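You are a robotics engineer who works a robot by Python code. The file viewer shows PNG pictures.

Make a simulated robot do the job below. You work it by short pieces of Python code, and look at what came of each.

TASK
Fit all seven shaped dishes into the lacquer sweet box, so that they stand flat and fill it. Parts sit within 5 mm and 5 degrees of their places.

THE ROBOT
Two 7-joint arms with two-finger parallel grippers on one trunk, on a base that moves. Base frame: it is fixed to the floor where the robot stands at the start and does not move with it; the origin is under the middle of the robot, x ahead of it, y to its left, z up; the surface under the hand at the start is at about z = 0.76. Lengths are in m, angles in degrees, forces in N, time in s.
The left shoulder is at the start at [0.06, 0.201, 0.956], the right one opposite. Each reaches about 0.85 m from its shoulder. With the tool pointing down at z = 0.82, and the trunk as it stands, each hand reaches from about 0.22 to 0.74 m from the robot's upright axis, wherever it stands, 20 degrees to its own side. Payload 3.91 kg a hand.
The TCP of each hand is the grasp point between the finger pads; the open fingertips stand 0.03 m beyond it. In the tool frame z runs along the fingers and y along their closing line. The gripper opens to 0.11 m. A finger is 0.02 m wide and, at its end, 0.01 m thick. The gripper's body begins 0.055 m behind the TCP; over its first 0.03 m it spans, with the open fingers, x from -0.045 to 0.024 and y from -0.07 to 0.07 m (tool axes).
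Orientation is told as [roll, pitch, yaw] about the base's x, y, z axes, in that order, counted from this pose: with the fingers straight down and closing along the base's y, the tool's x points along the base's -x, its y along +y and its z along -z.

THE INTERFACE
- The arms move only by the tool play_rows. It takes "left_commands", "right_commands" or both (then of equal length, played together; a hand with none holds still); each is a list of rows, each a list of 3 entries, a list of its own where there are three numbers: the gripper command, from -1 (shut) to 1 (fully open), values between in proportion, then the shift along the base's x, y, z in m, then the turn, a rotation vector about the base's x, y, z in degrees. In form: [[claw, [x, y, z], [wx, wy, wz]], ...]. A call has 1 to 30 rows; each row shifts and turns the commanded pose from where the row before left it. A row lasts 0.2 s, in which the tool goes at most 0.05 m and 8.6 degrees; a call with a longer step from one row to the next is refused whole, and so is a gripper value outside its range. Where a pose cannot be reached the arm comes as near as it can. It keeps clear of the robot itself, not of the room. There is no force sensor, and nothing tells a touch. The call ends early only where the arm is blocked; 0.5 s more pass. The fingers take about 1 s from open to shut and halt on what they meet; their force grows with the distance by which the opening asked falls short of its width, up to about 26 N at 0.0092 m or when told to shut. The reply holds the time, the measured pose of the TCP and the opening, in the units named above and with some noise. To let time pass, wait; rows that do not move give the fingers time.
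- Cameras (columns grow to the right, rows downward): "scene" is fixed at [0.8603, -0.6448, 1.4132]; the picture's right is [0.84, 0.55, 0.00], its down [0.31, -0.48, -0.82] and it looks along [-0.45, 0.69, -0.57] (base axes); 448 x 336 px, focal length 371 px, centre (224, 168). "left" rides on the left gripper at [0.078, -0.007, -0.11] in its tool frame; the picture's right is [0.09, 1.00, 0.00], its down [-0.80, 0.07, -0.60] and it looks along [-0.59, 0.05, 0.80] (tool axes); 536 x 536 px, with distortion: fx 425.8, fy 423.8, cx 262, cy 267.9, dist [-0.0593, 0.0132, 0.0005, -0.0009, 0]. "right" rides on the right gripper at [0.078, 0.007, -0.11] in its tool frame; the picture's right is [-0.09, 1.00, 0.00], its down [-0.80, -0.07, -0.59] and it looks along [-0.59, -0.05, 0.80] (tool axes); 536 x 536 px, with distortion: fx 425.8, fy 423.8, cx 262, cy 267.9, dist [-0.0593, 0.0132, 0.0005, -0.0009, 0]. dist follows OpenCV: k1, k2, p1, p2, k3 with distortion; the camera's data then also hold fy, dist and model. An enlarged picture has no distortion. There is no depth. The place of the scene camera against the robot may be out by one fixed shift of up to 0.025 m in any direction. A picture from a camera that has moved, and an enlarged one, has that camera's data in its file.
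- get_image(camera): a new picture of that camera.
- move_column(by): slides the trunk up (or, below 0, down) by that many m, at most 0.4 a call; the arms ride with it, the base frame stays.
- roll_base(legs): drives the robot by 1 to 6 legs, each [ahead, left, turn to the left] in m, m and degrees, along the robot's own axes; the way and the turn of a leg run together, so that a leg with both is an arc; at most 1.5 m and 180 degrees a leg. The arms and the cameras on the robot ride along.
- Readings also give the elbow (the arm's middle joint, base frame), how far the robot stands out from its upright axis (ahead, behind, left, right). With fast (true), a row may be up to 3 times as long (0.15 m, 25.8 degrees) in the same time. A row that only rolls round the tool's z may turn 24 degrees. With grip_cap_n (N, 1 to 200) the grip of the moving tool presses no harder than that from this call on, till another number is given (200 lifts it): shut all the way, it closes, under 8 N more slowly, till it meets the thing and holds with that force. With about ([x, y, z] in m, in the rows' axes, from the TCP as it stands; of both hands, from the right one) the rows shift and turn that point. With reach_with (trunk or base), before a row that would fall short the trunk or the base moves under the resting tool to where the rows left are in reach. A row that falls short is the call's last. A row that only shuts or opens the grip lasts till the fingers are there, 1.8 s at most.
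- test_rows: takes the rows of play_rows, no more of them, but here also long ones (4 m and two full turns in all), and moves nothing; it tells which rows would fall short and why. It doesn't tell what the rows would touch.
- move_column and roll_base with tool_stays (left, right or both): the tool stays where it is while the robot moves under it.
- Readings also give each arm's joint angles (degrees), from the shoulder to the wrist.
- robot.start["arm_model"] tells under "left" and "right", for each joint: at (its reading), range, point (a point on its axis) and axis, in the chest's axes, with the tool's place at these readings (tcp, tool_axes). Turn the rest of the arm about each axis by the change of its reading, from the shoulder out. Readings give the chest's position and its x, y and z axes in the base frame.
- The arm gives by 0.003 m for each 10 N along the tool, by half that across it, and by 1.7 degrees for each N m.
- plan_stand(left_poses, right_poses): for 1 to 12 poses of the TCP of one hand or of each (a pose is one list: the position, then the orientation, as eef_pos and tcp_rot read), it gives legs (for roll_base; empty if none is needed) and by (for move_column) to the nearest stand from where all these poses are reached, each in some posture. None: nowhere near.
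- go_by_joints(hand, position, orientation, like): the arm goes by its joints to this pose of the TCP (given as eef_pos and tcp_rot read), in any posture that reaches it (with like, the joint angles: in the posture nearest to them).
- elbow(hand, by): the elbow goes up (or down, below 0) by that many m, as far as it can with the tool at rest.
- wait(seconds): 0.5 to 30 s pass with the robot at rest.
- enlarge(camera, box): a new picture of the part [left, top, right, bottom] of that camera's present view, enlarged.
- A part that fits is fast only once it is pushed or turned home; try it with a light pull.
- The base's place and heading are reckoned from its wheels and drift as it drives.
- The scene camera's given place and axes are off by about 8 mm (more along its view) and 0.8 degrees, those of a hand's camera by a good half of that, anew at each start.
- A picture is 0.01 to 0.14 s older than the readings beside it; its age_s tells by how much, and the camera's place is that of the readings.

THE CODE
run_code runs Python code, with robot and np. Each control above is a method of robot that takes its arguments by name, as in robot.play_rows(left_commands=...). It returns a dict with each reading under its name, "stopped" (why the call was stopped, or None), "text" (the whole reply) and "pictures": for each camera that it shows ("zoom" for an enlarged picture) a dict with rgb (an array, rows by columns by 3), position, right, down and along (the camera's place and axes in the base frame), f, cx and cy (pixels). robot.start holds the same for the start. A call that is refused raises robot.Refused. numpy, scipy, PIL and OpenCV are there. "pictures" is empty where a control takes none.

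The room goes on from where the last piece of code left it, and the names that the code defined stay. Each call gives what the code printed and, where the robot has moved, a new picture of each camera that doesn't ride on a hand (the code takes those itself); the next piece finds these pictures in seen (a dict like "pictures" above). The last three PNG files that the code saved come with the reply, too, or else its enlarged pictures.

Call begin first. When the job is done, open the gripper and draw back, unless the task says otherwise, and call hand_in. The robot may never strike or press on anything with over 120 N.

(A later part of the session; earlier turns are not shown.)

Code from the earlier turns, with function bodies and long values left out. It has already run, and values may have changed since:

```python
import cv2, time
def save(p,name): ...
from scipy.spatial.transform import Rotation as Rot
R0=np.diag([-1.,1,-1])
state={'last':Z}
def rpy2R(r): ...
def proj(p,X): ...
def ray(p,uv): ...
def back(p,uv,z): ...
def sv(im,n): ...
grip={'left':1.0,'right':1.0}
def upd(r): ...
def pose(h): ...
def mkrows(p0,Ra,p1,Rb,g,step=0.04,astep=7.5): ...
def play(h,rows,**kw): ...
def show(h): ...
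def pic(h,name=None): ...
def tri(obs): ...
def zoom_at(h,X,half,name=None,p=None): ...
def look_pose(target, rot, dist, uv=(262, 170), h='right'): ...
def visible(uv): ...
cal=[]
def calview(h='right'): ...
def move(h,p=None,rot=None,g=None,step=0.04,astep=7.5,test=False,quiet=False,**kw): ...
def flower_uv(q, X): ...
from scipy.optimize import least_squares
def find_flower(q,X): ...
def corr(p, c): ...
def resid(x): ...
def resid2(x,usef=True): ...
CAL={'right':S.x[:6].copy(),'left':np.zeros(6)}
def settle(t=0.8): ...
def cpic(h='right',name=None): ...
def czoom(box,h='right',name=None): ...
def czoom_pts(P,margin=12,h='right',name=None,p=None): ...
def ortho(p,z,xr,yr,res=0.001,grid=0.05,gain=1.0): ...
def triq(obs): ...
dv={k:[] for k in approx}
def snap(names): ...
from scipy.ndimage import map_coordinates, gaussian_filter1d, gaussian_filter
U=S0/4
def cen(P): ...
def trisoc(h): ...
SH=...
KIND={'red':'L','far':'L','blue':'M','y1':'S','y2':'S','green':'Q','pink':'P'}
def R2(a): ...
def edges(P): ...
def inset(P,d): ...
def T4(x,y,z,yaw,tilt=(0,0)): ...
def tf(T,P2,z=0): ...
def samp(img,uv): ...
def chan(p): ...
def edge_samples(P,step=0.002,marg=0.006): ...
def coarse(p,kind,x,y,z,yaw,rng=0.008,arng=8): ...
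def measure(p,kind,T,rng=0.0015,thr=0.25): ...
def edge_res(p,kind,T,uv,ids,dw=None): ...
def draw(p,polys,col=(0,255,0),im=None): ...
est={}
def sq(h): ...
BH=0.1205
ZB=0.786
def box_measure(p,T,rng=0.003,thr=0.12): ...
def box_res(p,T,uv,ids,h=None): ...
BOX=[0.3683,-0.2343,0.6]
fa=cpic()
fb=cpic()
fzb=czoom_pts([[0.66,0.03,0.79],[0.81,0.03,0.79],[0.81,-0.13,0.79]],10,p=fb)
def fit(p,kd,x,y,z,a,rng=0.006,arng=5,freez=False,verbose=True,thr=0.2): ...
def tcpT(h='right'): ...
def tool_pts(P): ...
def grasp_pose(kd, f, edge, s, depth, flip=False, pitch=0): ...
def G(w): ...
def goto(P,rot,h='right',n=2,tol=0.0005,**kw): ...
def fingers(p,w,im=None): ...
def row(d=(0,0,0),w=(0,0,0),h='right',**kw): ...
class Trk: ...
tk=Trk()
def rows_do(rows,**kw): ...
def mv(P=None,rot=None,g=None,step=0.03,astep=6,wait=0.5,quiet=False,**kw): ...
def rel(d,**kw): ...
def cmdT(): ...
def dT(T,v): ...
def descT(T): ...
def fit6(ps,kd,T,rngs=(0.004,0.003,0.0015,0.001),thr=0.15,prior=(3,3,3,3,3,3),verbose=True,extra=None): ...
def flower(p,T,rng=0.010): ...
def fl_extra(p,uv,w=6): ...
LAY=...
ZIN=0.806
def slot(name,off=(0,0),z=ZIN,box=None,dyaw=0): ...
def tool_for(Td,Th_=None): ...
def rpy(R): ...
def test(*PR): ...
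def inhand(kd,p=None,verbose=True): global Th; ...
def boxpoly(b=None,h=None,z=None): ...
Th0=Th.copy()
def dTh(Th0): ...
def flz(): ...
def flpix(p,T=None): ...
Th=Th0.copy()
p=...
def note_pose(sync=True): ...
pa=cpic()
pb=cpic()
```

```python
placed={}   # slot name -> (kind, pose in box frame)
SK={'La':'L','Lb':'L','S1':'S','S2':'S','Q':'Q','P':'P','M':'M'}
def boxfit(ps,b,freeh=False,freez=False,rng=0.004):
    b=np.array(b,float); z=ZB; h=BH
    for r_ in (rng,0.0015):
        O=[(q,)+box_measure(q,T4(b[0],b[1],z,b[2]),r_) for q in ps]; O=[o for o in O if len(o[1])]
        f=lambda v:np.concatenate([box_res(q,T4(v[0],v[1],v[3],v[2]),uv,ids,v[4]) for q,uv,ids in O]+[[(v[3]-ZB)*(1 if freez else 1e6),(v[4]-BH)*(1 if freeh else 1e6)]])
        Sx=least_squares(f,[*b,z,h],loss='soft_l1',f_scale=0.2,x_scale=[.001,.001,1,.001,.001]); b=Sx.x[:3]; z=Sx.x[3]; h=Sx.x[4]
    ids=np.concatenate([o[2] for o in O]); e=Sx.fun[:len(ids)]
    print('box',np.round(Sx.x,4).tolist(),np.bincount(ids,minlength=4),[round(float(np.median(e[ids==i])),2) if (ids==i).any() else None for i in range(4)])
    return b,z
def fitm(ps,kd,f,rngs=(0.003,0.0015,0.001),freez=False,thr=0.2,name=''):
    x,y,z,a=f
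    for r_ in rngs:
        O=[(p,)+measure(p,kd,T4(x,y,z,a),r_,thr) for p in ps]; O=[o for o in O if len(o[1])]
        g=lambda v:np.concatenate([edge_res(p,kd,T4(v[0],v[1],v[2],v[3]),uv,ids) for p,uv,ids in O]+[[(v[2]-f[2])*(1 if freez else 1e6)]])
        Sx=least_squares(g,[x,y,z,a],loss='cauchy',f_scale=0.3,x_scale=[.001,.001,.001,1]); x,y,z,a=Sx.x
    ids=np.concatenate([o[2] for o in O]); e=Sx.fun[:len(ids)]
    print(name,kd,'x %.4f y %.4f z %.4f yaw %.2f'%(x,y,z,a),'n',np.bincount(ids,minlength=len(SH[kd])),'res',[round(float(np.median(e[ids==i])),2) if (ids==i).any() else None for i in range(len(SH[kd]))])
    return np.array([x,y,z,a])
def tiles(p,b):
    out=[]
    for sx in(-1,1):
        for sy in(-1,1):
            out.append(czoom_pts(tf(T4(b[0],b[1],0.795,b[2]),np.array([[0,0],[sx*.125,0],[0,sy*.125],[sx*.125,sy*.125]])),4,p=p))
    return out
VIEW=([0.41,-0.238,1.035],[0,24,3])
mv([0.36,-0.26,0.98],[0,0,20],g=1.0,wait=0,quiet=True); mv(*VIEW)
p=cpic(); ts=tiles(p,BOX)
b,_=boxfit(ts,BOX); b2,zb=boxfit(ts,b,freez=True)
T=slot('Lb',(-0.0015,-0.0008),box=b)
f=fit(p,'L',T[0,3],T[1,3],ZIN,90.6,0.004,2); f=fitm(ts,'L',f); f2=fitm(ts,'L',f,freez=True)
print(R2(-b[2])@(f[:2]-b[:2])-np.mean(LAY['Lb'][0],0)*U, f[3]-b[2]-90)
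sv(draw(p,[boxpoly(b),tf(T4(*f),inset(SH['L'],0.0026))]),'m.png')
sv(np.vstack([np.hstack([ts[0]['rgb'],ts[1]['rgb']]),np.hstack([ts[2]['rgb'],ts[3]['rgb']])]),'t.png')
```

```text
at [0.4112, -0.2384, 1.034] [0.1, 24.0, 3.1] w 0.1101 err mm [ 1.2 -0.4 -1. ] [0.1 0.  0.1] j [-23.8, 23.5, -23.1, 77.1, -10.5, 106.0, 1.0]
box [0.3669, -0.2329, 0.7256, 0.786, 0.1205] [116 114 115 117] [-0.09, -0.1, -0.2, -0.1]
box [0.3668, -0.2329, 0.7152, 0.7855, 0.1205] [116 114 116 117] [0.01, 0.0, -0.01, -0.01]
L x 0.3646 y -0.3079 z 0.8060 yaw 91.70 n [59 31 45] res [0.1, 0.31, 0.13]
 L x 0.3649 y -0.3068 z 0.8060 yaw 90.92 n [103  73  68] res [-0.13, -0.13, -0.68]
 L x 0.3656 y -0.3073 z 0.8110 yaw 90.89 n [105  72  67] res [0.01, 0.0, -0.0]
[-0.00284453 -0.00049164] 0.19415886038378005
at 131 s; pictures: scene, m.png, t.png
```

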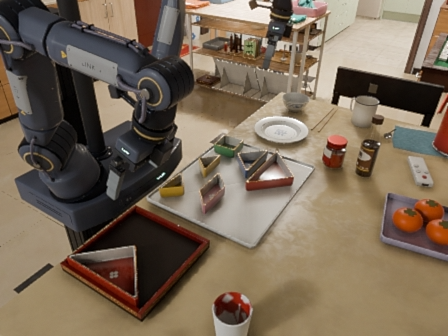

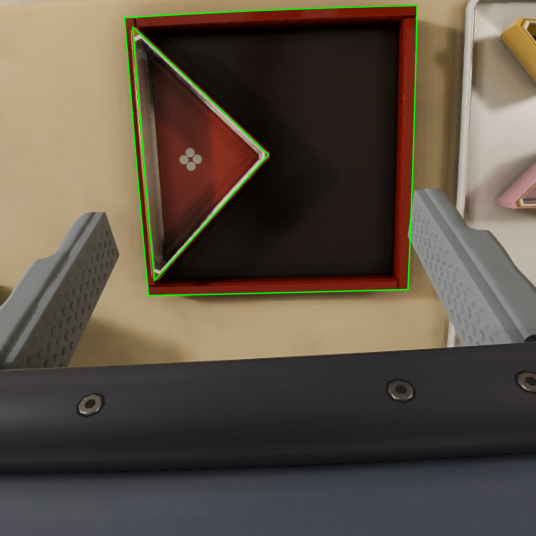

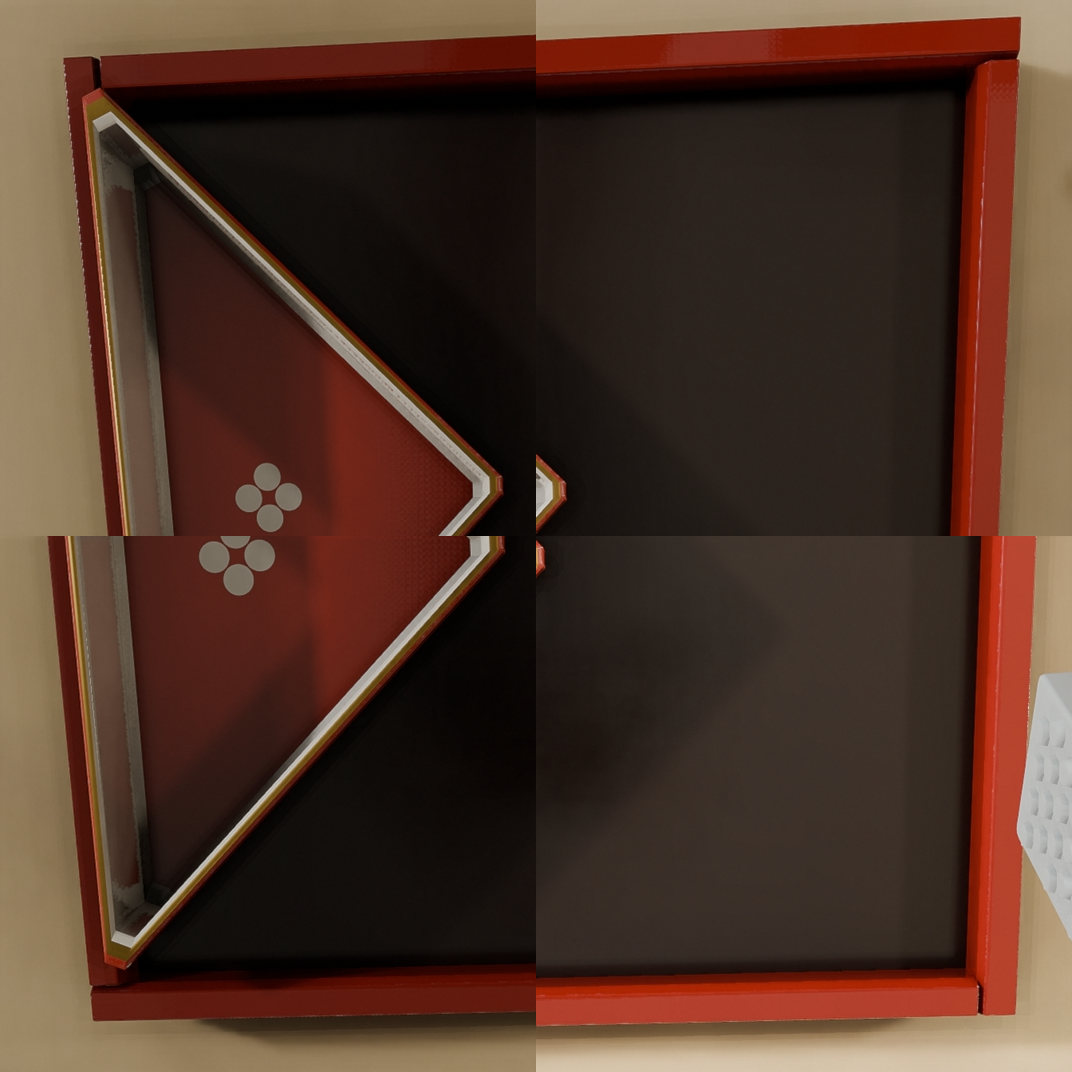

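```python
def profiles(qs,kd,T_):
    out=[]
    for q in qs:
        row=[]
        for a,b_,t,n in edges(SH[kd]):
          for fr in (0.25,0.75):
            d=np.arange(-0.006,0.003,0.00005); s=np.linspace(-0.005,0.005,50)
            X=tf(T_,a+(b_-a)*fr+s[:,None,None]*t+d[None,:,None]*n); uv=proj(q,X).astype(np.float32)
            im=cv2.remap(q['rgb'],uv[...,0],uv[...,1],cv2.INTER_CUBIC).copy()
            for j in range(0,180,20): cv2.line(im,(j,0),(j,16 if j==120 else 6),(0,255,255),1)
            row.append(im)
        out.append(np.hstack(row))
    return np.vstack(out)
sv(np.vstack([profiles([ts[0],ts[2]],'L',T4(*f)),profiles([ts[0],ts[2]],'L',T4(*f2))]),'m.png')
for z in (0.803,0.806,0.809,0.811):
    x,y,a=f2[0],f2[1],f2[3]
    O=[(q,)+measure(q,'L',T4(*f2),0.0008,0.2) for q in ts]; O=[o for o in O if len(o[1])]
    Sx=least_squares(lambda v:np.concatenate([edge_res(q,'L',T4(v[0],v[1],z,v[2]),uv,ids,v[3]) for q,uv,ids in O]),[x,y,a,0.0026],x_scale=[.001,.001,1,.001]); print(z,Sx.x.round(4),Sx.fun.std())
print(p['position'],state['last']['right_eef_pos'])
```

```text
0.803 [ 3.65300e-01 -3.08700e-01  9.08892e+01  1.60000e-03] 0.05222322776800396
0.806 [ 3.65400e-01 -3.08200e-01  9.08892e+01  2.00000e-03] 0.05179054288233558
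0.809 [ 3.65500e-01 -3.07600e-01  9.08892e+01  2.40000e-03] 0.05135785799666569
0.811 [ 3.65600e-01 -3.07300e-01  9.08892e+01  2.60000e-03] 0.05106940140621989
[ 0.3793261  -0.2328378   1.16508726] [0.4112, -0.2384, 1.034]
at 131 s; pictures: m.png
```

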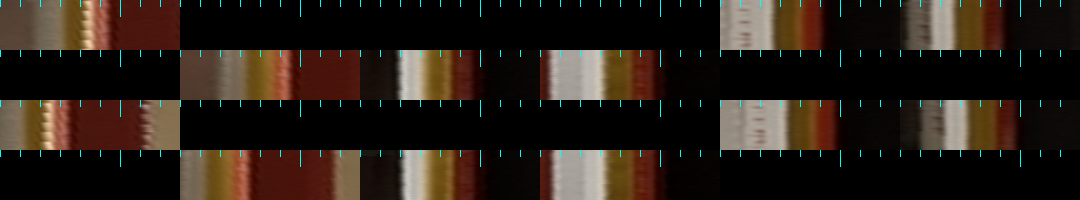

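```python
def chan(p):
    if 'goldc' not in p:
        f=p['rgb'].astype(np.float32); p['goldc']=4-5*(np.minimum(f[...,0],f[...,1])-f[...,2])/(f.sum(-1)+60)
    return p['goldc']
f=fit(p,'L',T[0,3],T[1,3],ZIN,90.6,0.004,2); f=fitm(ts,'L',f); f2=fitm(ts,'L',f,freez=True)
for g_ in (f,f2): print(R2(-b[2])@(g_[:2]-b[:2])-np.mean(LAY['Lb'][0],0)*U, g_[3]-b[2]-90)
for k in est:
    for q in dv[k]:
        try:
            g_=fit(q,KIND[k],est[k][0],est[k][1],0.797,est[k][2],0.003,1,verbose=False); g_=fitm([q],KIND[k],g_,rngs=(0.001,0.001),freez=True,name=k)
        except Exception as e: print(k,'fail')
for q in (fa,fb,fzb): g_=fit(q,'L',0.756,0.007,0.795,50.4,0.003,1,verbose=False); fitm([q],'L',g_,freez=True,rngs=(0.001,0.001))
```

```text
L x 0.3651 y -0.3071 z 0.8060 yaw 90.87 n [32 67 67] res [-0.5, -0.1, -0.09]
 L x 0.3650 y -0.3068 z 0.8060 yaw 90.88 n [104  74  68] res [-0.15, -0.14, -0.6]
 L x 0.3652 y -0.3073 z 0.8038 yaw 90.88 n [104  73  69] res [0.0, 0.0, -0.0]
[-0.00278734 -0.00049942] 0.15597795417889415
[-0.00254733 -0.00103267] 0.15539135093604273
pink P x 0.3854 y 0.0470 z 0.7990 yaw 0.64 n [45 30 45 30] res [0.0, 0.0, 0.0, 0.01]
pink P x 0.3835 y 0.0452 z 0.7969 yaw 0.76 n [ 0 30 45 25] res [None, -0.01, -0.0, 0.01]
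y1 S x 0.2801 y 0.0103 z 0.7970 yaw -2.23 n [42 28 29] res [-0.0, -0.0, 0.0]
y1 S x 0.2793 y 0.0087 z 0.7969 yaw -2.05 n [40 24 28] res [-0.0, -0.0, 0.0]
y2 S x 0.2942 y 0.1547 z 0.7969 yaw 184.86 n [43 28 29] res [0.0, -0.0, 0.0]
y2 S x 0.2956 y 0.1525 z 0.7970 yaw 184.87 n [42 28 29] res [0.0, -0.0, 0.0]
green Q x 0.2853 y 0.2900 z 0.7988 yaw 4.99 n [31 31 31 31] res [0.21, -0.19, 0.1, -0.1]
green Q x 0.2867 y 0.2886 z 0.7996 yaw 4.95 n [31 31 31 31] res [0.1, -0.1, 0.03, -0.08]
blue M x 0.3998 y 0.2461 z 0.7950 yaw 180.70 n [66 44 34] res [-0.0, 0.0, 0.04]
blue M x 0.3967 y 0.2454 z 0.7984 yaw 180.76 n [65 44 45] res [0.0, -0.01, 0.0]
red L x 0.4821 y 0.2265 z 0.7995 yaw 0.69 n [97 67 68] res [-0.02, -0.01, -0.0]
red L x 0.4711 y 0.2421 z 0.7970 yaw -7.84 n [0 2 0] res [None, -0.0, None]
 L x 0.6941 y -0.0300 z 0.7950 yaw 61.31 n [1 0 0] res [0.0, None, None]
Traceback (most recent call last):
  File "code40", line 13, in <module>
    for q in (fa,fb,fzb): g_=fit(q,'L',0.756,0.007,0.795,50.4,0.003,1,verbose=False); fitm([q],'L',g_,freez=True,rngs=(0.001,0.001))
                                                                                      ~~~~^^^^^^^^^^^^^^^^^^^^^^^^^^^^^^^^^^^^^^^^^^
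  File "code38", line 19, in fitm
    ids=np.concatenate([o[2] for o in O]); e=Sx.fun[:len(ids)]
ValueError: need at least one array to concatenate
at 131 s; pictures: none, as the robot has not moved
```

```python
def chan(p):
    if 'mixc' not in p:
        f=p['rgb'].astype(np.float32)
        p['mixc']=0.5*(4-5*(np.minimum(f[...,0],f[...,1])-f[...,2])/(f.sum(-1)+60))+0.5*np.log(f.min(-1)+25)
    return p['mixc']
BOX=list(b); placed={'Lb':np.array([-0.0026,-0.0009,0.156])}
def denoise(p):
    if tk.free:
        p['position']=p['position']+(tk.p-pose('right')[0])
    return p
def cpic(h='right',name=None): return denoise(corr(robot.get_image(camera=h)['pictures'][h],CAL[h]))
def czoom(box,h='right',name=None): return denoise(corr(robot.enlarge(camera=h,box=[int(b) for b in box])['pictures']['zoom'],CAL[h]))
def tcpT(h='right'):
    p,R=pose(h); T=np.eye(4); T[:3,:3]=R@R0; T[:3,3]=tk.p if tk.free else p; return T
ZT=0.798
cur={'red':np.array([0.4825,0.2270,ZT,0.69]),'pink':np.array([0.3845,0.0462,ZT,0.7]),'y1':np.array([0.2797,0.0095,ZT,-2.15]),'y2':np.array([0.2947,0.1540,ZT,184.9]),'green':np.array([0.286,0.289,ZT,4.97]),'blue':np.array([0.3973,0.2458,ZT,180.75])}
def hover(k,edge,s,depth,flip=False,w=0.018,via=True):
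    kd=KIND[k]; P,rot=grasp_pose(kd,cur[k],edge,s,depth,flip)
    print('grasp',P.round(4),np.round(rot,1))
    mv(P+[0,0,0.12],rot,g=G(w),step=0.04,astep=7,quiet=True,wait=0.3)
    mv(P+[0,0,depth+0.012],rot,step=0.02)
    p=cpic(); f=fit(p,kd,*cur[k],0.004,1.5,thr=0.15); print('shift',((f-cur[k])*[1000,1000,1000,1]).round(2))
    sv(fingers(p,w,draw(p,[tf(T4(*f),inset(SH[kd],0.0026))])),'m.png')
    return f
P,rot=grasp_pose('L',cur['red'],2,0,0.022); test((P+[0,0,0.12],rot),(P,rot))
f=hover('red',2,0,0.022)
```

```text
right hand would fall short: row 6, 7, 8 (row 6: joint 4 at its end (1 is at the shoulder); short by 0.034 m and 3.0 degrees; the last pose is in reach with the trunk moved by 0.05 m; with reach_with the robot looks for a place from which the rows are in reach)
grasp [0.5173 0.2626 0.806 ] [  0.    0.  -44.3]
PROBLEM None  [-0.0079 -0.0305  0.0045]
Traceback (most recent call last):
  File "code41", line 27, in <module>
    f=hover('red',2,0,0.022)
  File "code41", line 21, in hover
    mv(P+[0,0,0.12],rot,g=G(w),step=0.04,astep=7,quiet=True,wait=0.3)
    ~~^^^^^^^^^^^^^^^^^^^^^^^^^^^^^^^^^^^^^^^^^^^^^^^^^^^^^^^^^^^^^^^
  File "code29", line 26, in mv
    r=rows_do(mkrows(tk.p,tk.R,P,Rb,grip['right'],step,astep),**kw)
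  File "code29", line 14, in rows_do
    print('PROBLEM',r['stopped'],head[:400],(p-tk.p).round(4)); tk.p=p.copy(); tk.R=R.copy(); tk.log=[]; raise RuntimeError('move fell short')
                                                                                                         ^^^^^^^^^^^^^^^^^^^^^^^^^^^^^^^^^^^^^
RuntimeError: move fell short
at 134 s; pictures: scene
```

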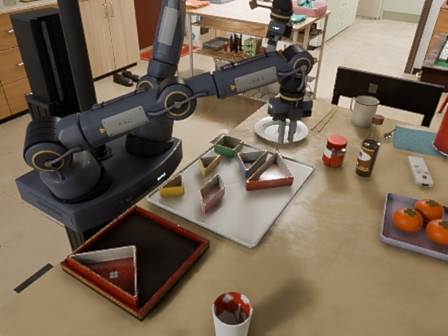

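```python
P,rot=grasp_pose('L',cur['red'],0,0,0.015); print(P,rot)
def reach(*PR):
    rows=[];p,R=tk.p,tk.R
    for P,Rb in PR:
        Rb=rpy2R(Rb) if np.ndim(Rb)==1 else Rb
        rows+=mkrows(p,R,P,Rb,grip['right'],0.1,20); p,R=np.asarray(P,float),Rb
    t=robot.test_rows(right_commands=rows)['text']; print(t[:300]); return t.startswith('every')
mv([0.45,0.20,0.93],[0,0,-20])
ok=reach((P+[0,0,0.12],rot),(P,rot),(P+[0,0,0.07],rot),([0.262,-0.234,0.89],[0,0,90]),([0.258,-0.234,0.82],[0,0,90]))
if ok: f=hover('red',0,0,0.015)
```

```text
[0.44793584 0.22658373 0.813     ] [0, 0, np.float64(90.69)]
at [0.451, 0.1999, 0.9304] [-0.2, -0.1, -19.8] w 0.0177 err mm [ 1.  -0.1  0.4] [-0.2 -0.   0.2] j [-57.9, 64.2, -23.5, 51.0, 6.9, 81.5, 62.3]
every row is in reach
grasp [0.4479 0.2266 0.813 ] [ 0.   0.  90.7]
Traceback (most recent call last):
  File "code42", line 11, in <module>
    if ok: f=hover('red',0,0,0.015)
             ~~~~~^^^^^^^^^^^^^^^^^
  File "code41", line 21, in hover
    mv(P+[0,0,0.12],rot,g=G(w),step=0.04,astep=7,quiet=True,wait=0.3)
    ~~^^^^^^^^^^^^^^^^^^^^^^^^^^^^^^^^^^^^^^^^^^^^^^^^^^^^^^^^^^^^^^^
  File "code29", line 27, in mv
    if wait: settle(wait)
             ~~~~~~^^^^^^
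  File "code14", line 3, in settle
    def settle(t=0.8): return upd(robot.wait(seconds=t))
                                  ~~~~~~~~~~^^^^^^^^^^^
Refused: 0.3 is not a number from 0.5 to 30
at 140 s; pictures: scene
```

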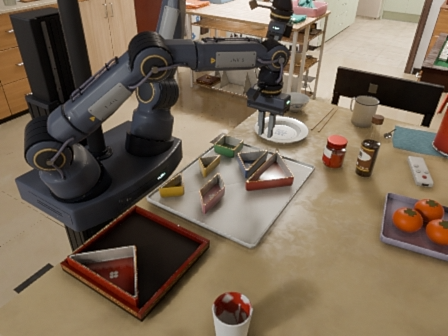

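```python
def settle(t=0.8): return upd(robot.wait(seconds=max(0.5,t)))
f=hover('red',0,0,0.015)
```

```text
grasp [0.4479 0.2266 0.813 ] [ 0.   0.  90.7]
at [0.4479, 0.2266, 0.84] [-0.1, 0.3, 90.9] w 0.0177 err mm [-0.  0.  0.] [-0.3 -0.1  0.2] j [-49.1, 70.7, -1.9, 52.8, -12.2, 72.0, -37.4]
L x 0.4834 y 0.2273 z 0.7980 yaw 0.78 n [80 49 41] res [0.08, 0.19, 0.22]
shift [0.86 0.33 0.   0.09]
at 143 s; pictures: scene, m.png
```

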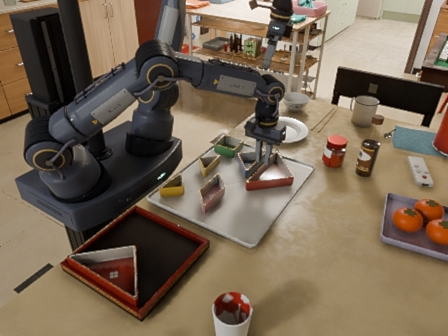

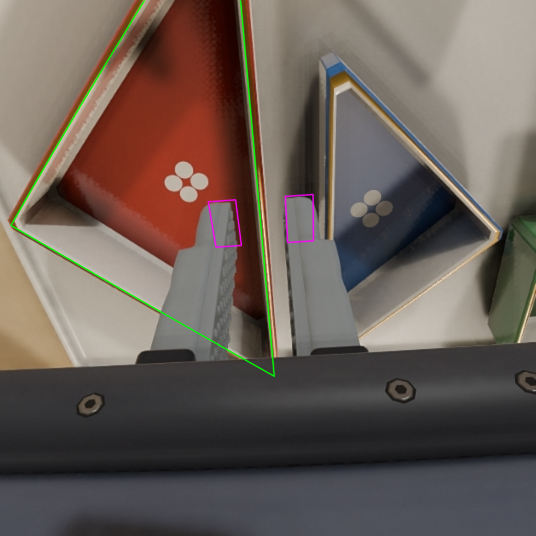

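```python
def pick(k,f,edge,s,depth,flip=False,w=0.014,lift=0.05):
    global Th
    kd=KIND[k]; P,rot=grasp_pose(kd,f,edge,s,depth,flip)
    mv(P+[0,0,depth+0.008],rot,g=G(w),step=0.01,quiet=True)
    mv(P,rot,step=0.008)
    pa=cpic()
    mv(g=-1,wait=0.6)
    Th=np.linalg.inv(tcpT())@T4(*f)
    pb,T=inhand(kd)
    rel([0,0,lift],step=0.01)
    for i in range(2): pc,T=inhand(kd)
    sv(np.hstack([pa['rgb'],draw(pc,[tf(T,inset(SH[kd],0.0026))])]),'m.png')
    return T
T=pick('red',f,0,0,0.015)
```

```text
at [0.4507, 0.227, 0.8145] [0.4, -0.1, 91.1] w 0.0137 err mm [1.9 0.1 1.5] [0.1 0.4 0.3] j [-48.1, 73.0, -1.8, 53.2, -12.3, 69.2, -37.6]
at [0.4495, 0.2271, 0.8132] [0.4, -0.1, 91.0] w 0.0029 err mm [ 0.4  0.2 -0.1] [0.1 0.3 0.2] j [-48.2, 72.9, -1.8, 53.4, -12.3, 69.2, -37.5]
flower 0.95 L x 0.4848 y 0.2272 z 0.7997 yaw 0.72 tilt(about x,y) -1.12 0.92 n [49 36 37] mad 0.09
at [0.4493, 0.2287, 0.8622] [-0.1, 0.2, 90.9] w 0.0029 err mm [ 0.1  1.8 -1. ] [-0.2 -0.2  0. ] j [-49.3, 70.0, -1.5, 50.1, -12.2, 75.5, -37.6]
flower 0.95 L x 0.4863 y 0.2271 z 0.8465 yaw 0.76 tilt(about x,y) -1.29 4.18 n [52 39 38] mad 0.10
flower 0.95 L x 0.4862 y 0.2270 z 0.8464 yaw 0.81 tilt(about x,y) -1.14 4.13 n [52 39 38] mad 0.01
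at 149 s; pictures: scene, m.png
```

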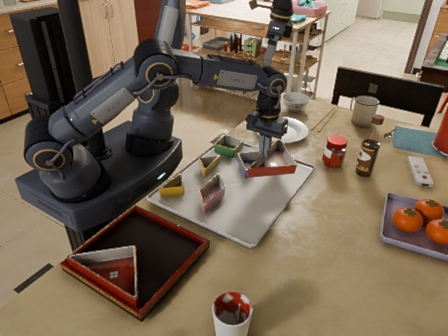

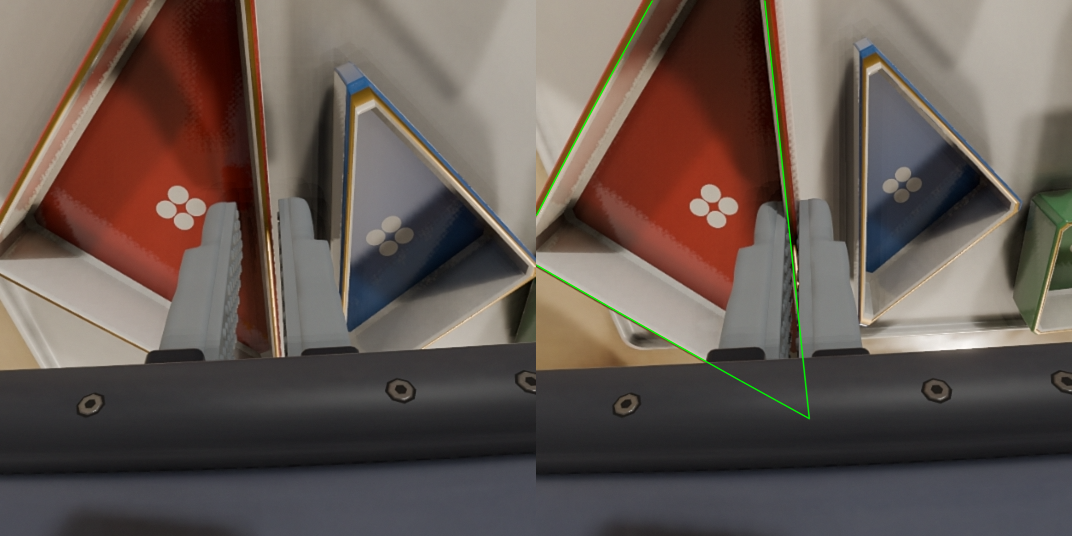

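```python
def fl_off(q,f):
    T_=T4(*f); uv,sc=flower(q,T_); d=ray(q,uv)[0]
    X=back(q,uv,f[2]-0.03)[0]-T_[:3,3]; h=d[:2]/-d[2]
    return sc,X[:2]*1000,h
for k,qs in (('red',[dv['red'][0]]),('pink',dv['pink']),('blue',dv['blue']),('green',dv['green']),('y2',dv['y2'])):
    for q in qs:
        g_=fit(q,KIND[k],*cur[k],0.004,1,verbose=False); g_=fitm([q],KIND[k],g_,rngs=(0.001,0.001),freez=True,name=k)
        sc,X,h=fl_off(q,g_); print('   flower %.2f'%sc,X.round(2),h.round(2),'depth %.1f'%(30-(X@h)/(h@h)),'perp %.2f'%(np.cross(h,X)/np.linalg.norm(h)))
p=cpic()
for FD in (0.029,0.030,0.031):
    uv,sc=flower(p,T); fit6(p,'L',T,rngs=(0.002,0.0012,0.001),extra=fl_extra(p,uv),prior=(5,5,5,8,8,8))
FD=0.030
```

```text
red L x 0.4822 y 0.2265 z 0.7993 yaw 0.68 n [97 67 68] res [0.01, 0.01, -0.0]
   flower 0.94 [0.2 0. ] [ 0.33 -0.01] depth 29.4 perp 0.01
pink P x 0.3854 y 0.0470 z 0.7987 yaw 0.63 n [45 30 45 30] res [-0.0, -0.01, -0.01, -0.0]
   flower 0.96 [0.2 0. ] [0.18 0.06] depth 29.0 perp -0.06
pink P x 0.3834 y 0.0452 z 0.7967 yaw 0.76 n [ 0 30 45 25] res [None, 0.01, 0.0, -0.0]
   flower 0.96 [ 0.  -0.2] [-0.15 -0.31] depth 29.5 perp 0.09
blue M x 0.3981 y 0.2450 z 0.7988 yaw 180.74 n [65 44 45] res [0.0, 0.0, -0.0]
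   flower 0.93 [0.2 0.2] [ 0.35 -0.  ] depth 29.4 perp 0.20
blue M x 0.3967 y 0.2454 z 0.7981 yaw 180.77 n [65 44 45] res [-0.0, -0.01, -0.0]
   flower 0.93 [-0.   0.2] [0.06 0.06] depth 28.3 perp 0.14
green Q x 0.2853 y 0.2900 z 0.7988 yaw 4.99 n [31 31 31 31] res [0.22, -0.2, 0.1, -0.08]
   flower 0.96 [-0.03  0.4 ] [-0.03  0.36] depth 28.9 perp 0.01
green Q x 0.2867 y 0.2886 z 0.7995 yaw 4.91 n [31 31 31 31] res [0.12, -0.1, 0.08, -0.09]
   flower 0.92 [-0.02  0.2 ] [-0.    0.14] depth 28.6 perp 0.02
y2 S x 0.2942 y 0.1546 z 0.7962 yaw 184.87 n [43 28 29] res [0.0, -0.0, 0.01]
   flower 0.92 [-0.02  0.2 ] [ 0.   -0.04] depth 35.6 perp -0.01
y2 S x 0.2956 y 0.1524 z 0.7965 yaw 184.86 n [42 28 29] res [-0.0, 0.0, -0.01]
   flower 0.92 [0. 0.] [ 0.03 -0.29] depth 30.0 perp 0.00
L x 0.4862 y 0.2267 z 0.8459 yaw 0.99 tilt(about x,y) -0.49 3.76 n [51 38 38] mad 0.02
L x 0.4862 y 0.2270 z 0.8464 yaw 0.84 tilt(about x,y) -1.08 4.10 n [52 39 38] mad 0.00
L x 0.4863 y 0.2269 z 0.8459 yaw 0.88 tilt(about x,y) -0.73 3.78 n [52 39 38] mad 0.07
at 149 s; pictures: none, as the robot has not moved
```

```python
FD=0.0291; DH=0.033; ZIN=0.805
p,T=inhand('L')
def placedT(name,b,z=None):
    o=placed[name]; return slot(name,o[:2],ZIN if z is None else z,b,o[2])
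def occl_mask(p,kd=None,T=None):
    m=np.zeros(p['rgb'].shape[:2],np.uint8)
    def hull(P):
        P=np.asarray(P); P=P[(P-p['position'])@p['along']>0.02]
        uv=np.clip(proj({k:v for k,v in p.items() if k!='dist'},P),-3000,3000).astype(np.int32); cv2.fillConvexPoly(m,cv2.convexHull(uv),1)
    if kd: hull(np.r_[tf(T,inset(SH[kd],-0.001)),tf(T,inset(SH[kd],-0.001),-DH)])
    Tt=tcpT(); w=state['last']['right_width']/2
    for s in(-1,1):
        hull(np.array([[x,s*y,z] for x in(-.012,.012) for y,z in((w-.002,.032),(w+.012,.032),(w+.018,0.012),(w+.02,-.055),(w-.002,-.055))])@Tt[:3,:3].T+Tt[:3,3])
    if 'dist' in p: m[342:]=1
    return m
def unmasked(m,uv,ids):
    k=np.round(uv).astype(int); ok=(k>=0).all(1)&(k<536).all(1); ok[ok]=m[k[ok,1],k[ok,0]]==0
    return uv[ok],ids[ok]
def scene_fit(p,kd=None,T=None,names=None,usebox=True,verbose=True):
    m=occl_mask(p,kd,T); v=np.zeros(4); names=list(placed) if names is None else names
    def B(v): return [BOX[0]+v[0]/1000,BOX[1]+v[1]/1000,BOX[2]+v[2]]
    for r_ in (0.003,0.002,0.001):
        b=B(v); O=[(n,)+unmasked(m,*measure(p,SK[n],placedT(n,b,ZIN+v[3]/1000),r_,0.15)) for n in names]; O=[o for o in O if len(o[1])]
        ub,ib=unmasked(m,*box_measure(p,T4(b[0],b[1],ZB+v[3]/1000,b[2]),r_)) if usebox else ([],[])
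        def f(v):
            b=B(v); r=[edge_res(p,SK[n],placedT(n,b,ZIN+v[3]/1000),uv,ids) for n,uv,ids in O]
            if len(ub): r.append(box_res(p,T4(b[0],b[1],ZB+v[3]/1000,b[2]),ub,ib))
            return np.concatenate(r+[v/np.array([2,2,0.5,0.6])*0.5])
        Sx=least_squares(f,v,loss='cauchy',f_scale=max(0.3,r_*200)); v=Sx.x
    b=B(v)
    if verbose:
        s=''
        for n,uv,ids in O:
            e=edge_res(p,SK[n],placedT(n,b,ZIN+v[3]/1000),uv,ids); s+=' %s:'%n+str({int(i):(int((ids==i).sum()),round(float(np.median(e[ids==i])),2)) for i in set(ids) if (ids==i).sum()>3})
        if len(ub):
            e=box_res(p,T4(b[0],b[1],ZB+v[3]/1000,b[2]),ub,ib); s+=' box:'+str({int(i):(int((ib==i).sum()),round(float(np.median(e[ib==i])),2)) for i in set(ib) if (ib==i).sum()>3})
        print('scene d',v.round(2),s)
    return b,v[3]/1000
def offset_of(name,T,b,dz=0):
    c=R2(-b[2])@(T[:2,3]-np.array(b[:2]))-np.mean(LAY[name][0],0)*U
    a=(np.degrees(np.arctan2(T[1,0],T[0,0]))-b[2]-LAY[name][1]+45)%90-45
    return np.array([c[0],c[1],a]),T[2,3]-ZIN-dz
CI=0.0004; WI=0.1105
def true_poly(name,o):
    kd=SK[name]; P=inset(SH[kd],CI); out=[]
    for i in range(len(P)):
        a=P[i-1]-P[i]; c=P[(i+1)%len(P)]-P[i]; a/=np.linalg.norm(a); c/=np.linalg.norm(c)
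        L=0.0058 if a@c>0.5 else (0.003 if a@c>-0.3 else 0.002)
        out+= [P[i]+a*L,P[i]+c*L]
    return np.array(out)@R2(LAY[name][1]+o[2]).T+np.mean(LAY[name][0],0)*U+np.array(o[:2])
def sep(A,B):
    return max(max(((Q-a)@n).min() for a,_,_,n in edges(P)) for P,Q in((A,B),(B,A)))
def gaps(name,o,pl=None):
    pl=placed if pl is None else pl
    A=true_poly(name,o); g={}
    for k,v in (('near',A[:,0].min()+WI),('far',WI-A[:,0].max()),('right',A[:,1].min()+WI),('left',WI-A[:,1].max())): g[k]=v
    for n in pl:
        if n!=name: g[n]=sep(A,true_poly(n,pl[n]))
    return {k:round(float(v*1000),1) for k,v in g.items() if v<0.008}
def look(name,save_='m.png',usebox=True):
    kd=SK[name]; p,T=inhand(kd); b,dz=scene_fit(p,kd,T,usebox=usebox); o,h=offset_of(name,T,b,dz)
    print('  offset mm',(o[:2]*1000).round(1),'deg %.2f'%o[2],'above floor %.1f'%(h*1000),gaps(name,o))
    im=draw(p,[tf(T,inset(SH[kd],0.0026))]); im=draw(p,[boxpoly(b,z=ZB+dz)]+[tf(placedT(n,b,ZIN+dz),inset(SH[SK[n]],0.0026)) for n in placed],(0,255,255),im)
    sv(im,save_); return b,dz,o,h
print(gaps('Lb',placed['Lb']),gaps('La',[0.001,0.004,0]))
mv(*tool_for(T4(0.47,0.18,0.885,0.7)),step=0.015,quiet=True,wait=0)
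mv(*tool_for(slot('La',(0.001,0.004),0.885)),step=0.025)
p,T=inhand('L')
mv(*tool_for(slot('La',(0.001,0.004),ZIN+DH+0.006)),step=0.012)
r_=look('La')
```

```text
flower 0.95 L x 0.4862 y 0.2267 z 0.8460 yaw 0.99 tilt(about x,y) -0.53 3.82 n [51 38 38] mad 0.01
{'near': 3.1, 'right': -0.3} {'near': 1.9, 'left': 1.6, 'Lb': 1.6}
at [0.2569, -0.2275, 0.8991] [-3.8, -0.3, 90.4] w 0.0029 err mm [ 0.5  1.9 -0.6] [ 0.   0.1 -0.2] j [-31.6, -12.6, -20.5, 137.4, -29.3, 58.1, -63.2]
flower 0.95 L x 0.2962 y -0.2292 z 0.8852 yaw 0.58 tilt(about x,y) -0.04 -0.17 n [50 38 38] mad 0.04
at [0.254, -0.2297, 0.8589] [-3.8, -0.3, 90.4] w 0.0029 err mm [-0.7  0.2  0.4] [-0.  -0.2 -0.1] j [-28.9, -6.7, -24.2, 142.1, -32.3, 46.3, -63.3]
flower 0.95 L x 0.2941 y -0.2297 z 0.8442 yaw 0.48 tilt(about x,y) 0.02 -0.07 n [49 38 38] mad 0.01
scene d [0. 0. 0. 0.] 
  offset mm [0.6 4.1] deg -0.25 above floor 39.2 {'near': 1.0, 'left': 1.3, 'Lb': 1.8}
at 158 s; pictures: scene, m.png
```

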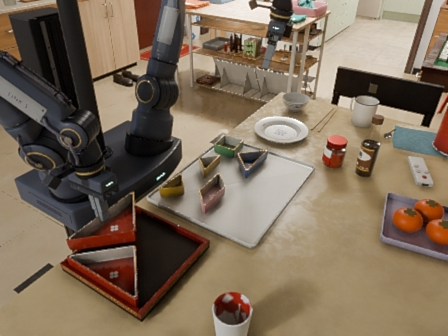

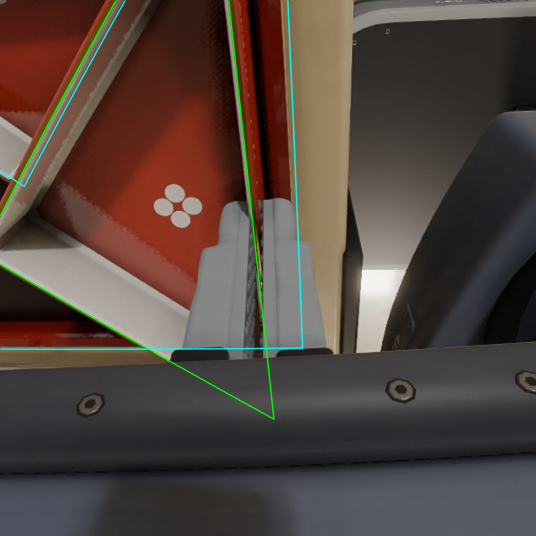

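```python
def box_measure(p,T,rng=0.003,thr=0.12,lim=0.1):
    if 'redc' not in p:
        f=p['rgb'].astype(np.float32)+10; p['redc']=(f[...,0]-f[...,1])/f.sum(-1)*3
    pts,ns,ids=edge_samples(sq(BH),0.002,0.012)
    d=np.arange(-rng-0.0008,rng+0.0008,0.0001); tt=np.stack([-ns[:,1],ns[:,0]],1)
    prof=np.mean([samp(p['redc'],proj(p,tf(T,pts[:,None]+o*tt[:,None]+d[None,:,None]*ns[:,None]))) for o in(-0.0006,0,0.0006)],0)
    g=-gaussian_filter1d(prof,3,axis=1,order=1)*10
    ok=~np.isnan(g).any(1); g=np.nan_to_num(g); g[:,:8]=0; g[:,-8:]=0
    k=g.argmax(1); ok&=(g.max(1)>thr)&(k>8)&(k<len(d)-9)
    W=tf(T,pts); ok&=((p['position']-W)*(ns@T[:3,:2].T)).sum(1)<lim*(p['position'][2]-T[2,3])
    return proj(p,tf(T,pts+d[k][:,None]*ns))[ok],ids[ok]
qa=czoom([200,0,380,180]); qb=czoom([0,180,180,360])
Tn=tcpT()@Th
sv(np.hstack([draw(q,[tf(Tn,inset(SH['L'],0.0026)),boxpoly(),tf(placedT('Lb',BOX),inset(SH['L'],0.0026))]) for q in (qa,qb)]),'z.png')
r_=look('La'); print(qa['position'])
```

```text
flower 0.95 L x 0.2941 y -0.2297 z 0.8441 yaw 0.48 tilt(about x,y) 0.09 -0.15 n [50 38 38] mad 0.05
scene d [2.77 0.01 0.04 0.  ]  box:{3: (37, -0.0)}
  offset mm [-2.1  4.2] deg -0.29 above floor 39.1 {'near': -1.8, 'left': 1.2, 'Lb': 3.8}
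[ 0.24377162 -0.31058208  0.96530026]
at 158 s; pictures: z.png, m.png
```

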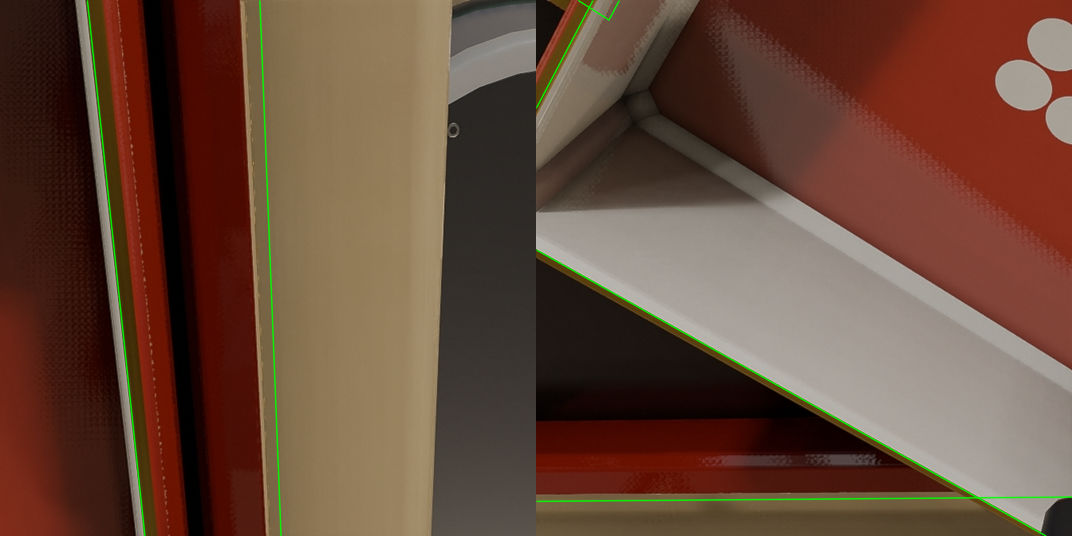

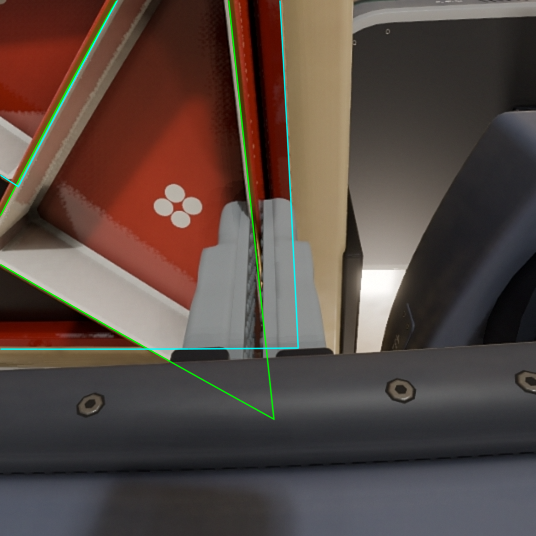

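```python
_om=occl_mask
def occl_mask(p,kd=None,T=None):
    q={k:v for k,v in p.items() if k!='dist'}; m=_om(q,kd,T)
    if 'dist' in p: cv2.fillConvexPoly(m,np.array([[0,364],[536,338],[536,536],[0,536]]),1)
    return m
def adjust(name,b,dz,off,h,dyaw=0,step=0.006,**kw):
    # move the held dish to offset off (box frame), h above the floor, with the scene as last seen
    Td=slot(name,off,ZIN+dz+h,b,dyaw); Tt=tcpT(); Tnew=Td@np.linalg.inv(Th)
    dp=Tnew[:3,3]-Tt[:3,3]; dR=Tnew[:3,:3]@Tt[:3,:3].T
    mv(tk.p+dp,dR@tk.R,step=step,astep=2,quiet=True,**kw)
b,dz,o,h=look('La'); BOX=list(b)
adjust('La',b,dz,(0.0008,0.0035),0.038)
b,dz,o,h=look('La')
```

```text
flower 0.95 L x 0.2941 y -0.2297 z 0.8440 yaw 0.50 tilt(about x,y) 0.18 -0.20 n [50 38 38] mad 0.03
scene d [ 2.84 -2.91  0.   -0.04]  box:{2: (45, -0.01), 3: (38, -0.0)}
  offset mm [-2.2  7.1] deg -0.23 above floor 39.1 {'near': -1.7, 'left': -1.6, 'Lb': 5.8}
flower 0.94 L x 0.2952 y -0.2339 z 0.8438 yaw 0.73 tilt(about x,y) 0.14 0.15 n [50 38 38] mad 0.04
scene d [-2.34  1.26  0.    0.08]  box:{2: (49, -0.09), 3: (37, -0.01)}
  offset mm [1.2 1.6] deg -0.00 above floor 38.7 {'near': 2.1, 'right': 7.2, 'left': 3.9, 'Lb': -0.2}
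at 159 s; pictures: scene, m.png
```

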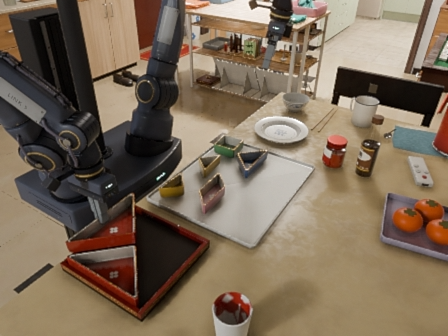

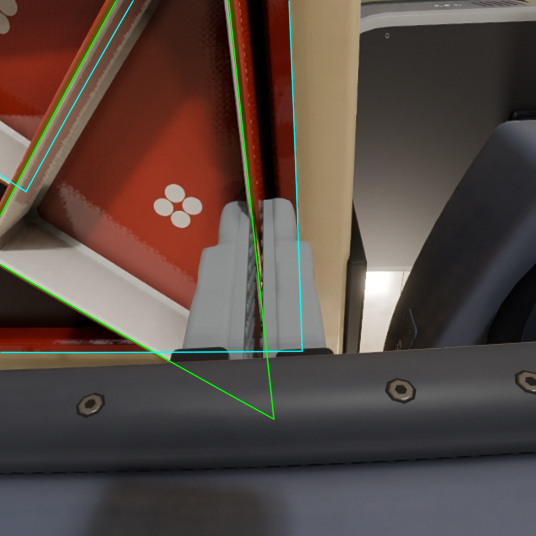

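```python
r=settle(1.0); gi=robot.get_image(camera='right'); print([k for k in gi])
raw=gi['pictures']['right']; Rt=rpy2R(r['right_tcp_rot'])@R0
M=np.stack([raw['right'],raw['down'],raw['along']],1)
print(Rt.T@(raw['position']-r['right_eef_pos']),(Rt.T@M).round(4),r['right_eef_pos'],tk.p)
Ms=[];Os=[]
for p_,_,st in cal:
    Rt_=rpy2R(st['right_tcp_rot'])@R0; Ms.append(Rt_.T@np.stack([p_['right'],p_['down'],p_['along']],1)); Os.append(Rt_.T@(p_['position']-st['right_eef_pos']))
print(np.median(Ms,0).round(4),np.round(Os,4))
print(np.round(np.array(tk.log)[:,:3]*1000,1).tolist())
```

```text
['stopped', 'text', 'taken', 'pictures']
[ 0.07794864  0.00663223 -0.11047064] [[-0.088  -0.8006 -0.5928]
 [ 0.9962 -0.0716 -0.0513]
 [-0.0015 -0.5951  0.8037]] [0.2592, -0.234, 0.8582] [ 0.25790889 -0.23359532  0.85768762]
[[-8.820e-02 -8.011e-01 -5.917e-01]
 [ 9.961e-01 -7.080e-02 -5.260e-02]
 [-5.000e-04 -5.941e-01  8.043e-01]] [[ 0.08    0.0068 -0.1095]
 [ 0.0791  0.0087 -0.1098]
 [ 0.0757  0.0089 -0.1098]
 [ 0.0767  0.006  -0.1091]
 [ 0.0792  0.0082 -0.1097]
 [ 0.077   0.0059 -0.1104]
 [ 0.0783  0.0085 -0.1092]
 [ 0.078   0.0084 -0.1097]
 [ 0.0783  0.0102 -0.1102]
 [ 0.0768  0.0084 -0.1108]
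 [ 0.0781  0.008  -0.1093]
 [ 0.0769  0.007  -0.1092]
 [ 0.0771  0.0067 -0.111 ]
 [ 0.0773  0.0067 -0.1103]]
[[1.0, -0.1, 0.4], [-0.7, 1.3, 1.4], [-0.0, 0.0, 0.0], [0.5, -0.3, 1.1], [1.9, 0.1, 1.5], [0.4, 0.2, -0.1], [0.1, 1.8, -1.0], [-1.7, 1.4, 0.0], [0.5, 1.9, -0.6], [-0.7, 0.2, 0.4], [1.6, -0.5, 0.6]]
at 160 s; pictures: scene
```

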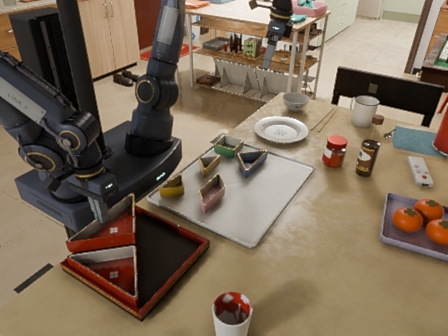

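```python
RC=np.median(Ms,0); Uu,_,Vt=np.linalg.svd(RC); RC=Uu@Vt; CT=np.array([0.0779,0.0072,-0.110])
def rawfix(p):
    M=np.stack([p['right'],p['down'],p['along']],1); Uu,_,Vt=np.linalg.svd(M); Rt=(Uu@Vt)@RC.T
    tk.Rt=Rt; p=dict(p); p['rawpos']=p['position']
    p['position']=(tk.p if tk.free else pose('right')[0])+Rt@CT
    return corr(p,CAL['right'])
def cpic(h='right',name=None): return rawfix(robot.get_image(camera=h)['pictures'][h])
def czoom(box,h='right',name=None): return rawfix(robot.enlarge(camera=h,box=[int(b) for b in box])['pictures']['zoom'])
def tcpT(h='right'):
    p,R=pose(h); T=np.eye(4); T[:3,:3]=R@R0
    if np.degrees(Rot.from_matrix(tk.Rt@T[:3,:3].T).magnitude())<0.15: T[:3,:3]=tk.Rt
    T[:3,3]=tk.p if tk.free else p; return T
b,dz,o,h=look('La'); BOX=list(b); print(BOX,Th[:3,3])
adjust('La',b,dz,(0.0008,0.0035),0.038)
b,dz,o,h=look('La'); BOX=list(b); print(BOX,Th[:3,3])
```

```text
flower 0.95 L x 0.2948 y -0.2339 z 0.8436 yaw 0.66 tilt(about x,y) -0.28 0.49 n [51 38 38] mad 0.02
scene d [-2.63  0.62  0.01  0.07]  box:{2: (49, 0.05), 3: (37, -0.02)}
  offset mm [1.1 2.2] deg -0.08 above floor 38.5 {'near': 1.8, 'right': 7.8, 'left': 3.3, 'Lb': 0.2}
[np.float64(0.36705803004147725), np.float64(-0.2351932257990472), np.float64(0.7368459267587617)] [ 0.00080773 -0.03593465  0.01636879]
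flower 0.95 L x 0.2946 y -0.2326 z 0.8428 yaw 0.79 tilt(about x,y) 0.18 0.24 n [51 38 38] mad 0.01
scene d [ 0.08 -0.71 -0.15 -0.04]  box:{2: (47, 0.0), 3: (37, -0.0)}
  offset mm [0.9 4.1] deg 0.21 above floor 37.8 {'near': 1.4, 'left': 1.6, 'Lb': 1.8}
[np.float64(0.3671331070457739), np.float64(-0.2359044467408408), np.float64(0.5826767335801087)] [ 0.00082809 -0.03595656  0.01652687]
at 161 s; pictures: scene, m.png
```

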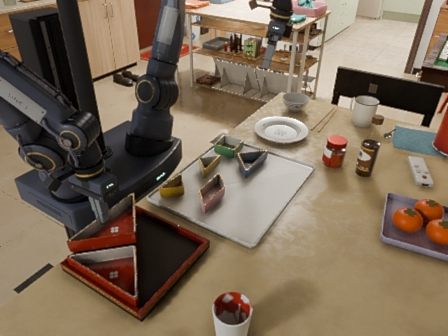

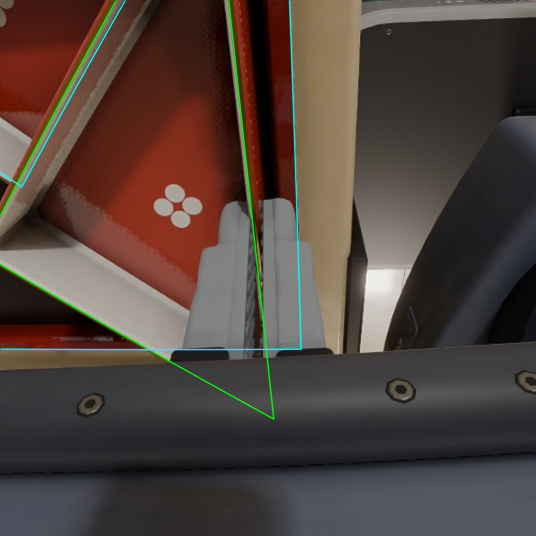

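```python
for hh in (0.028,0.016,0.008,0.003):
    adjust('La',b,dz,(0.0008,0.0037),hh,step=0.004)
    b,dz,o,h=look('La'); print('   ',np.round(tk.log[-1],4)[:3]*1000,Th[:3,3].round(4))
    if tk.log[-1][2]>0.003 or abs(h-hh)>0.002: print('check'); break
    BOX=list(b)
```

```text
flower 0.95 L x 0.2947 y -0.2328 z 0.8331 yaw 0.71 tilt(about x,y) 0.18 -0.37 n [50 38 38] mad 0.02
scene d [-0.28  0.39  0.27  0.04]  box:{2: (23, 0.02), 3: (36, 0.01)}
  offset mm [1.2 3.8] deg -0.14 above floor 28.0 {'near': 1.9, 'left': 1.7, 'Lb': 1.2}
    [0.4 0.8 0.4] [ 0.0009 -0.036   0.0166]
flower 0.95 L x 0.2944 y -0.2329 z 0.8211 yaw 0.85 tilt(about x,y) 0.22 -0.27 n [49 38 38] mad 0.05
scene d [0.25 0.   0.02 0.  ]  box:{3: (32, 0.01)}
  offset mm [0.7 3.7] deg -0.02 above floor 16.1 {'near': 1.5, 'left': 1.9, 'Lb': 1.6}
    [0.4 0.3 0.8] [ 0.0009 -0.036   0.0168]
flower 0.95 L x 0.2945 y -0.2330 z 0.8131 yaw 0.71 tilt(about x,y) -0.04 0.35 n [49 38 38] mad 0.01
scene d [-0.06 -0.   -0.06  0.  ]  box:{3: (30, -0.01)}
  offset mm [0.9 3.6] deg -0.09 above floor 8.1 {'near': 1.6, 'left': 1.9, 'Lb': 1.3}
    [1.  0.5 0.9] [ 0.0009 -0.0359  0.0167]
flower 0.95 L x 0.2945 y -0.2330 z 0.8079 yaw 0.84 tilt(about x,y) 0.03 -0.18 n [49 38 38] mad 0.00
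scene d [ 0.92  0.08  0.08 -0.  ]  Lb:{2: (28, 0.0)} box:{3: (30, -0.01)}
  offset mm [-0.1  3.6] deg -0.04 above floor 2.9 {'near': 0.7, 'left': 2.0, 'Lb': 2.0}
    [-0.1 -0.6  0.3] [ 0.001  -0.0359  0.0169]
at 166 s; pictures: scene, m.png
```

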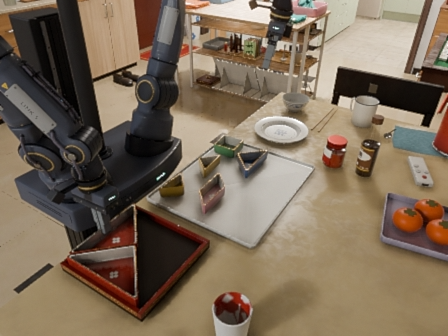

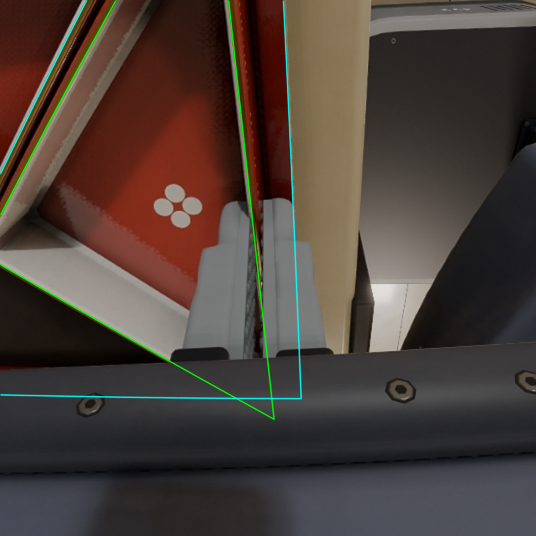

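```python
adjust('La',b,dz,(-0.0005,0.0012),0.0015,step=0.002)
b,dz,o,h=look('La'); BOX=list(b)
adjust('La',b,dz,(-0.0008,-0.0004),0.001,step=0.002)
b,dz,o,h=look('La'); BOX=list(b)
tk.free=False
for i in range(2):
    rel([0,0,-0.001],step=0.002)
q=czoom([0,0,300,300]); sv(q['rgb'],'z.png')
```

```text
flower 0.95 L x 0.2941 y -0.2352 z 0.8072 yaw 0.67 tilt(about x,y) -0.26 0.04 n [49 38 38] mad 0.02
scene d [ 0.13  0.   -0.06  0.  ]  box:{3: (30, 0.01)}
  offset mm [-0.7  1.3] deg -0.15 above floor 2.2 {'near': -0.0, 'right': 6.9, 'left': 4.2, 'Lb': 0.7}
flower 0.95 L x 0.2940 y -0.2368 z 0.8058 yaw 1.04 tilt(about x,y) 0.07 0.18 n [49 38 38] mad 0.00
scene d [-0.61 -0.01  0.05  0.  ]  box:{3: (30, 0.01)}
  offset mm [-0.2 -0.3] deg 0.16 above floor 0.8 {'near': 0.4, 'right': 5.2, 'left': 5.9, 'Lb': -0.5}
at [0.2571, -0.2363, 0.8215] [-3.7, 0.0, 91.1] w 0.0029 err mm [0.1 0.3 2.4] [-0.1  0.   0. ] j [-24.7, 2.1, -28.1, 144.5, -35.2, 33.6, -65.6]
at [0.2572, -0.2363, 0.8215] [-3.6, 0.0, 91.0] w 0.0029 err mm [0.2 0.3 3.4] [-0.1  0.1 -0.1] j [-24.8, 2.2, -28.1, 144.5, -35.1, 33.7, -65.5]
at 170 s; pictures: scene, m.png, z.png
```

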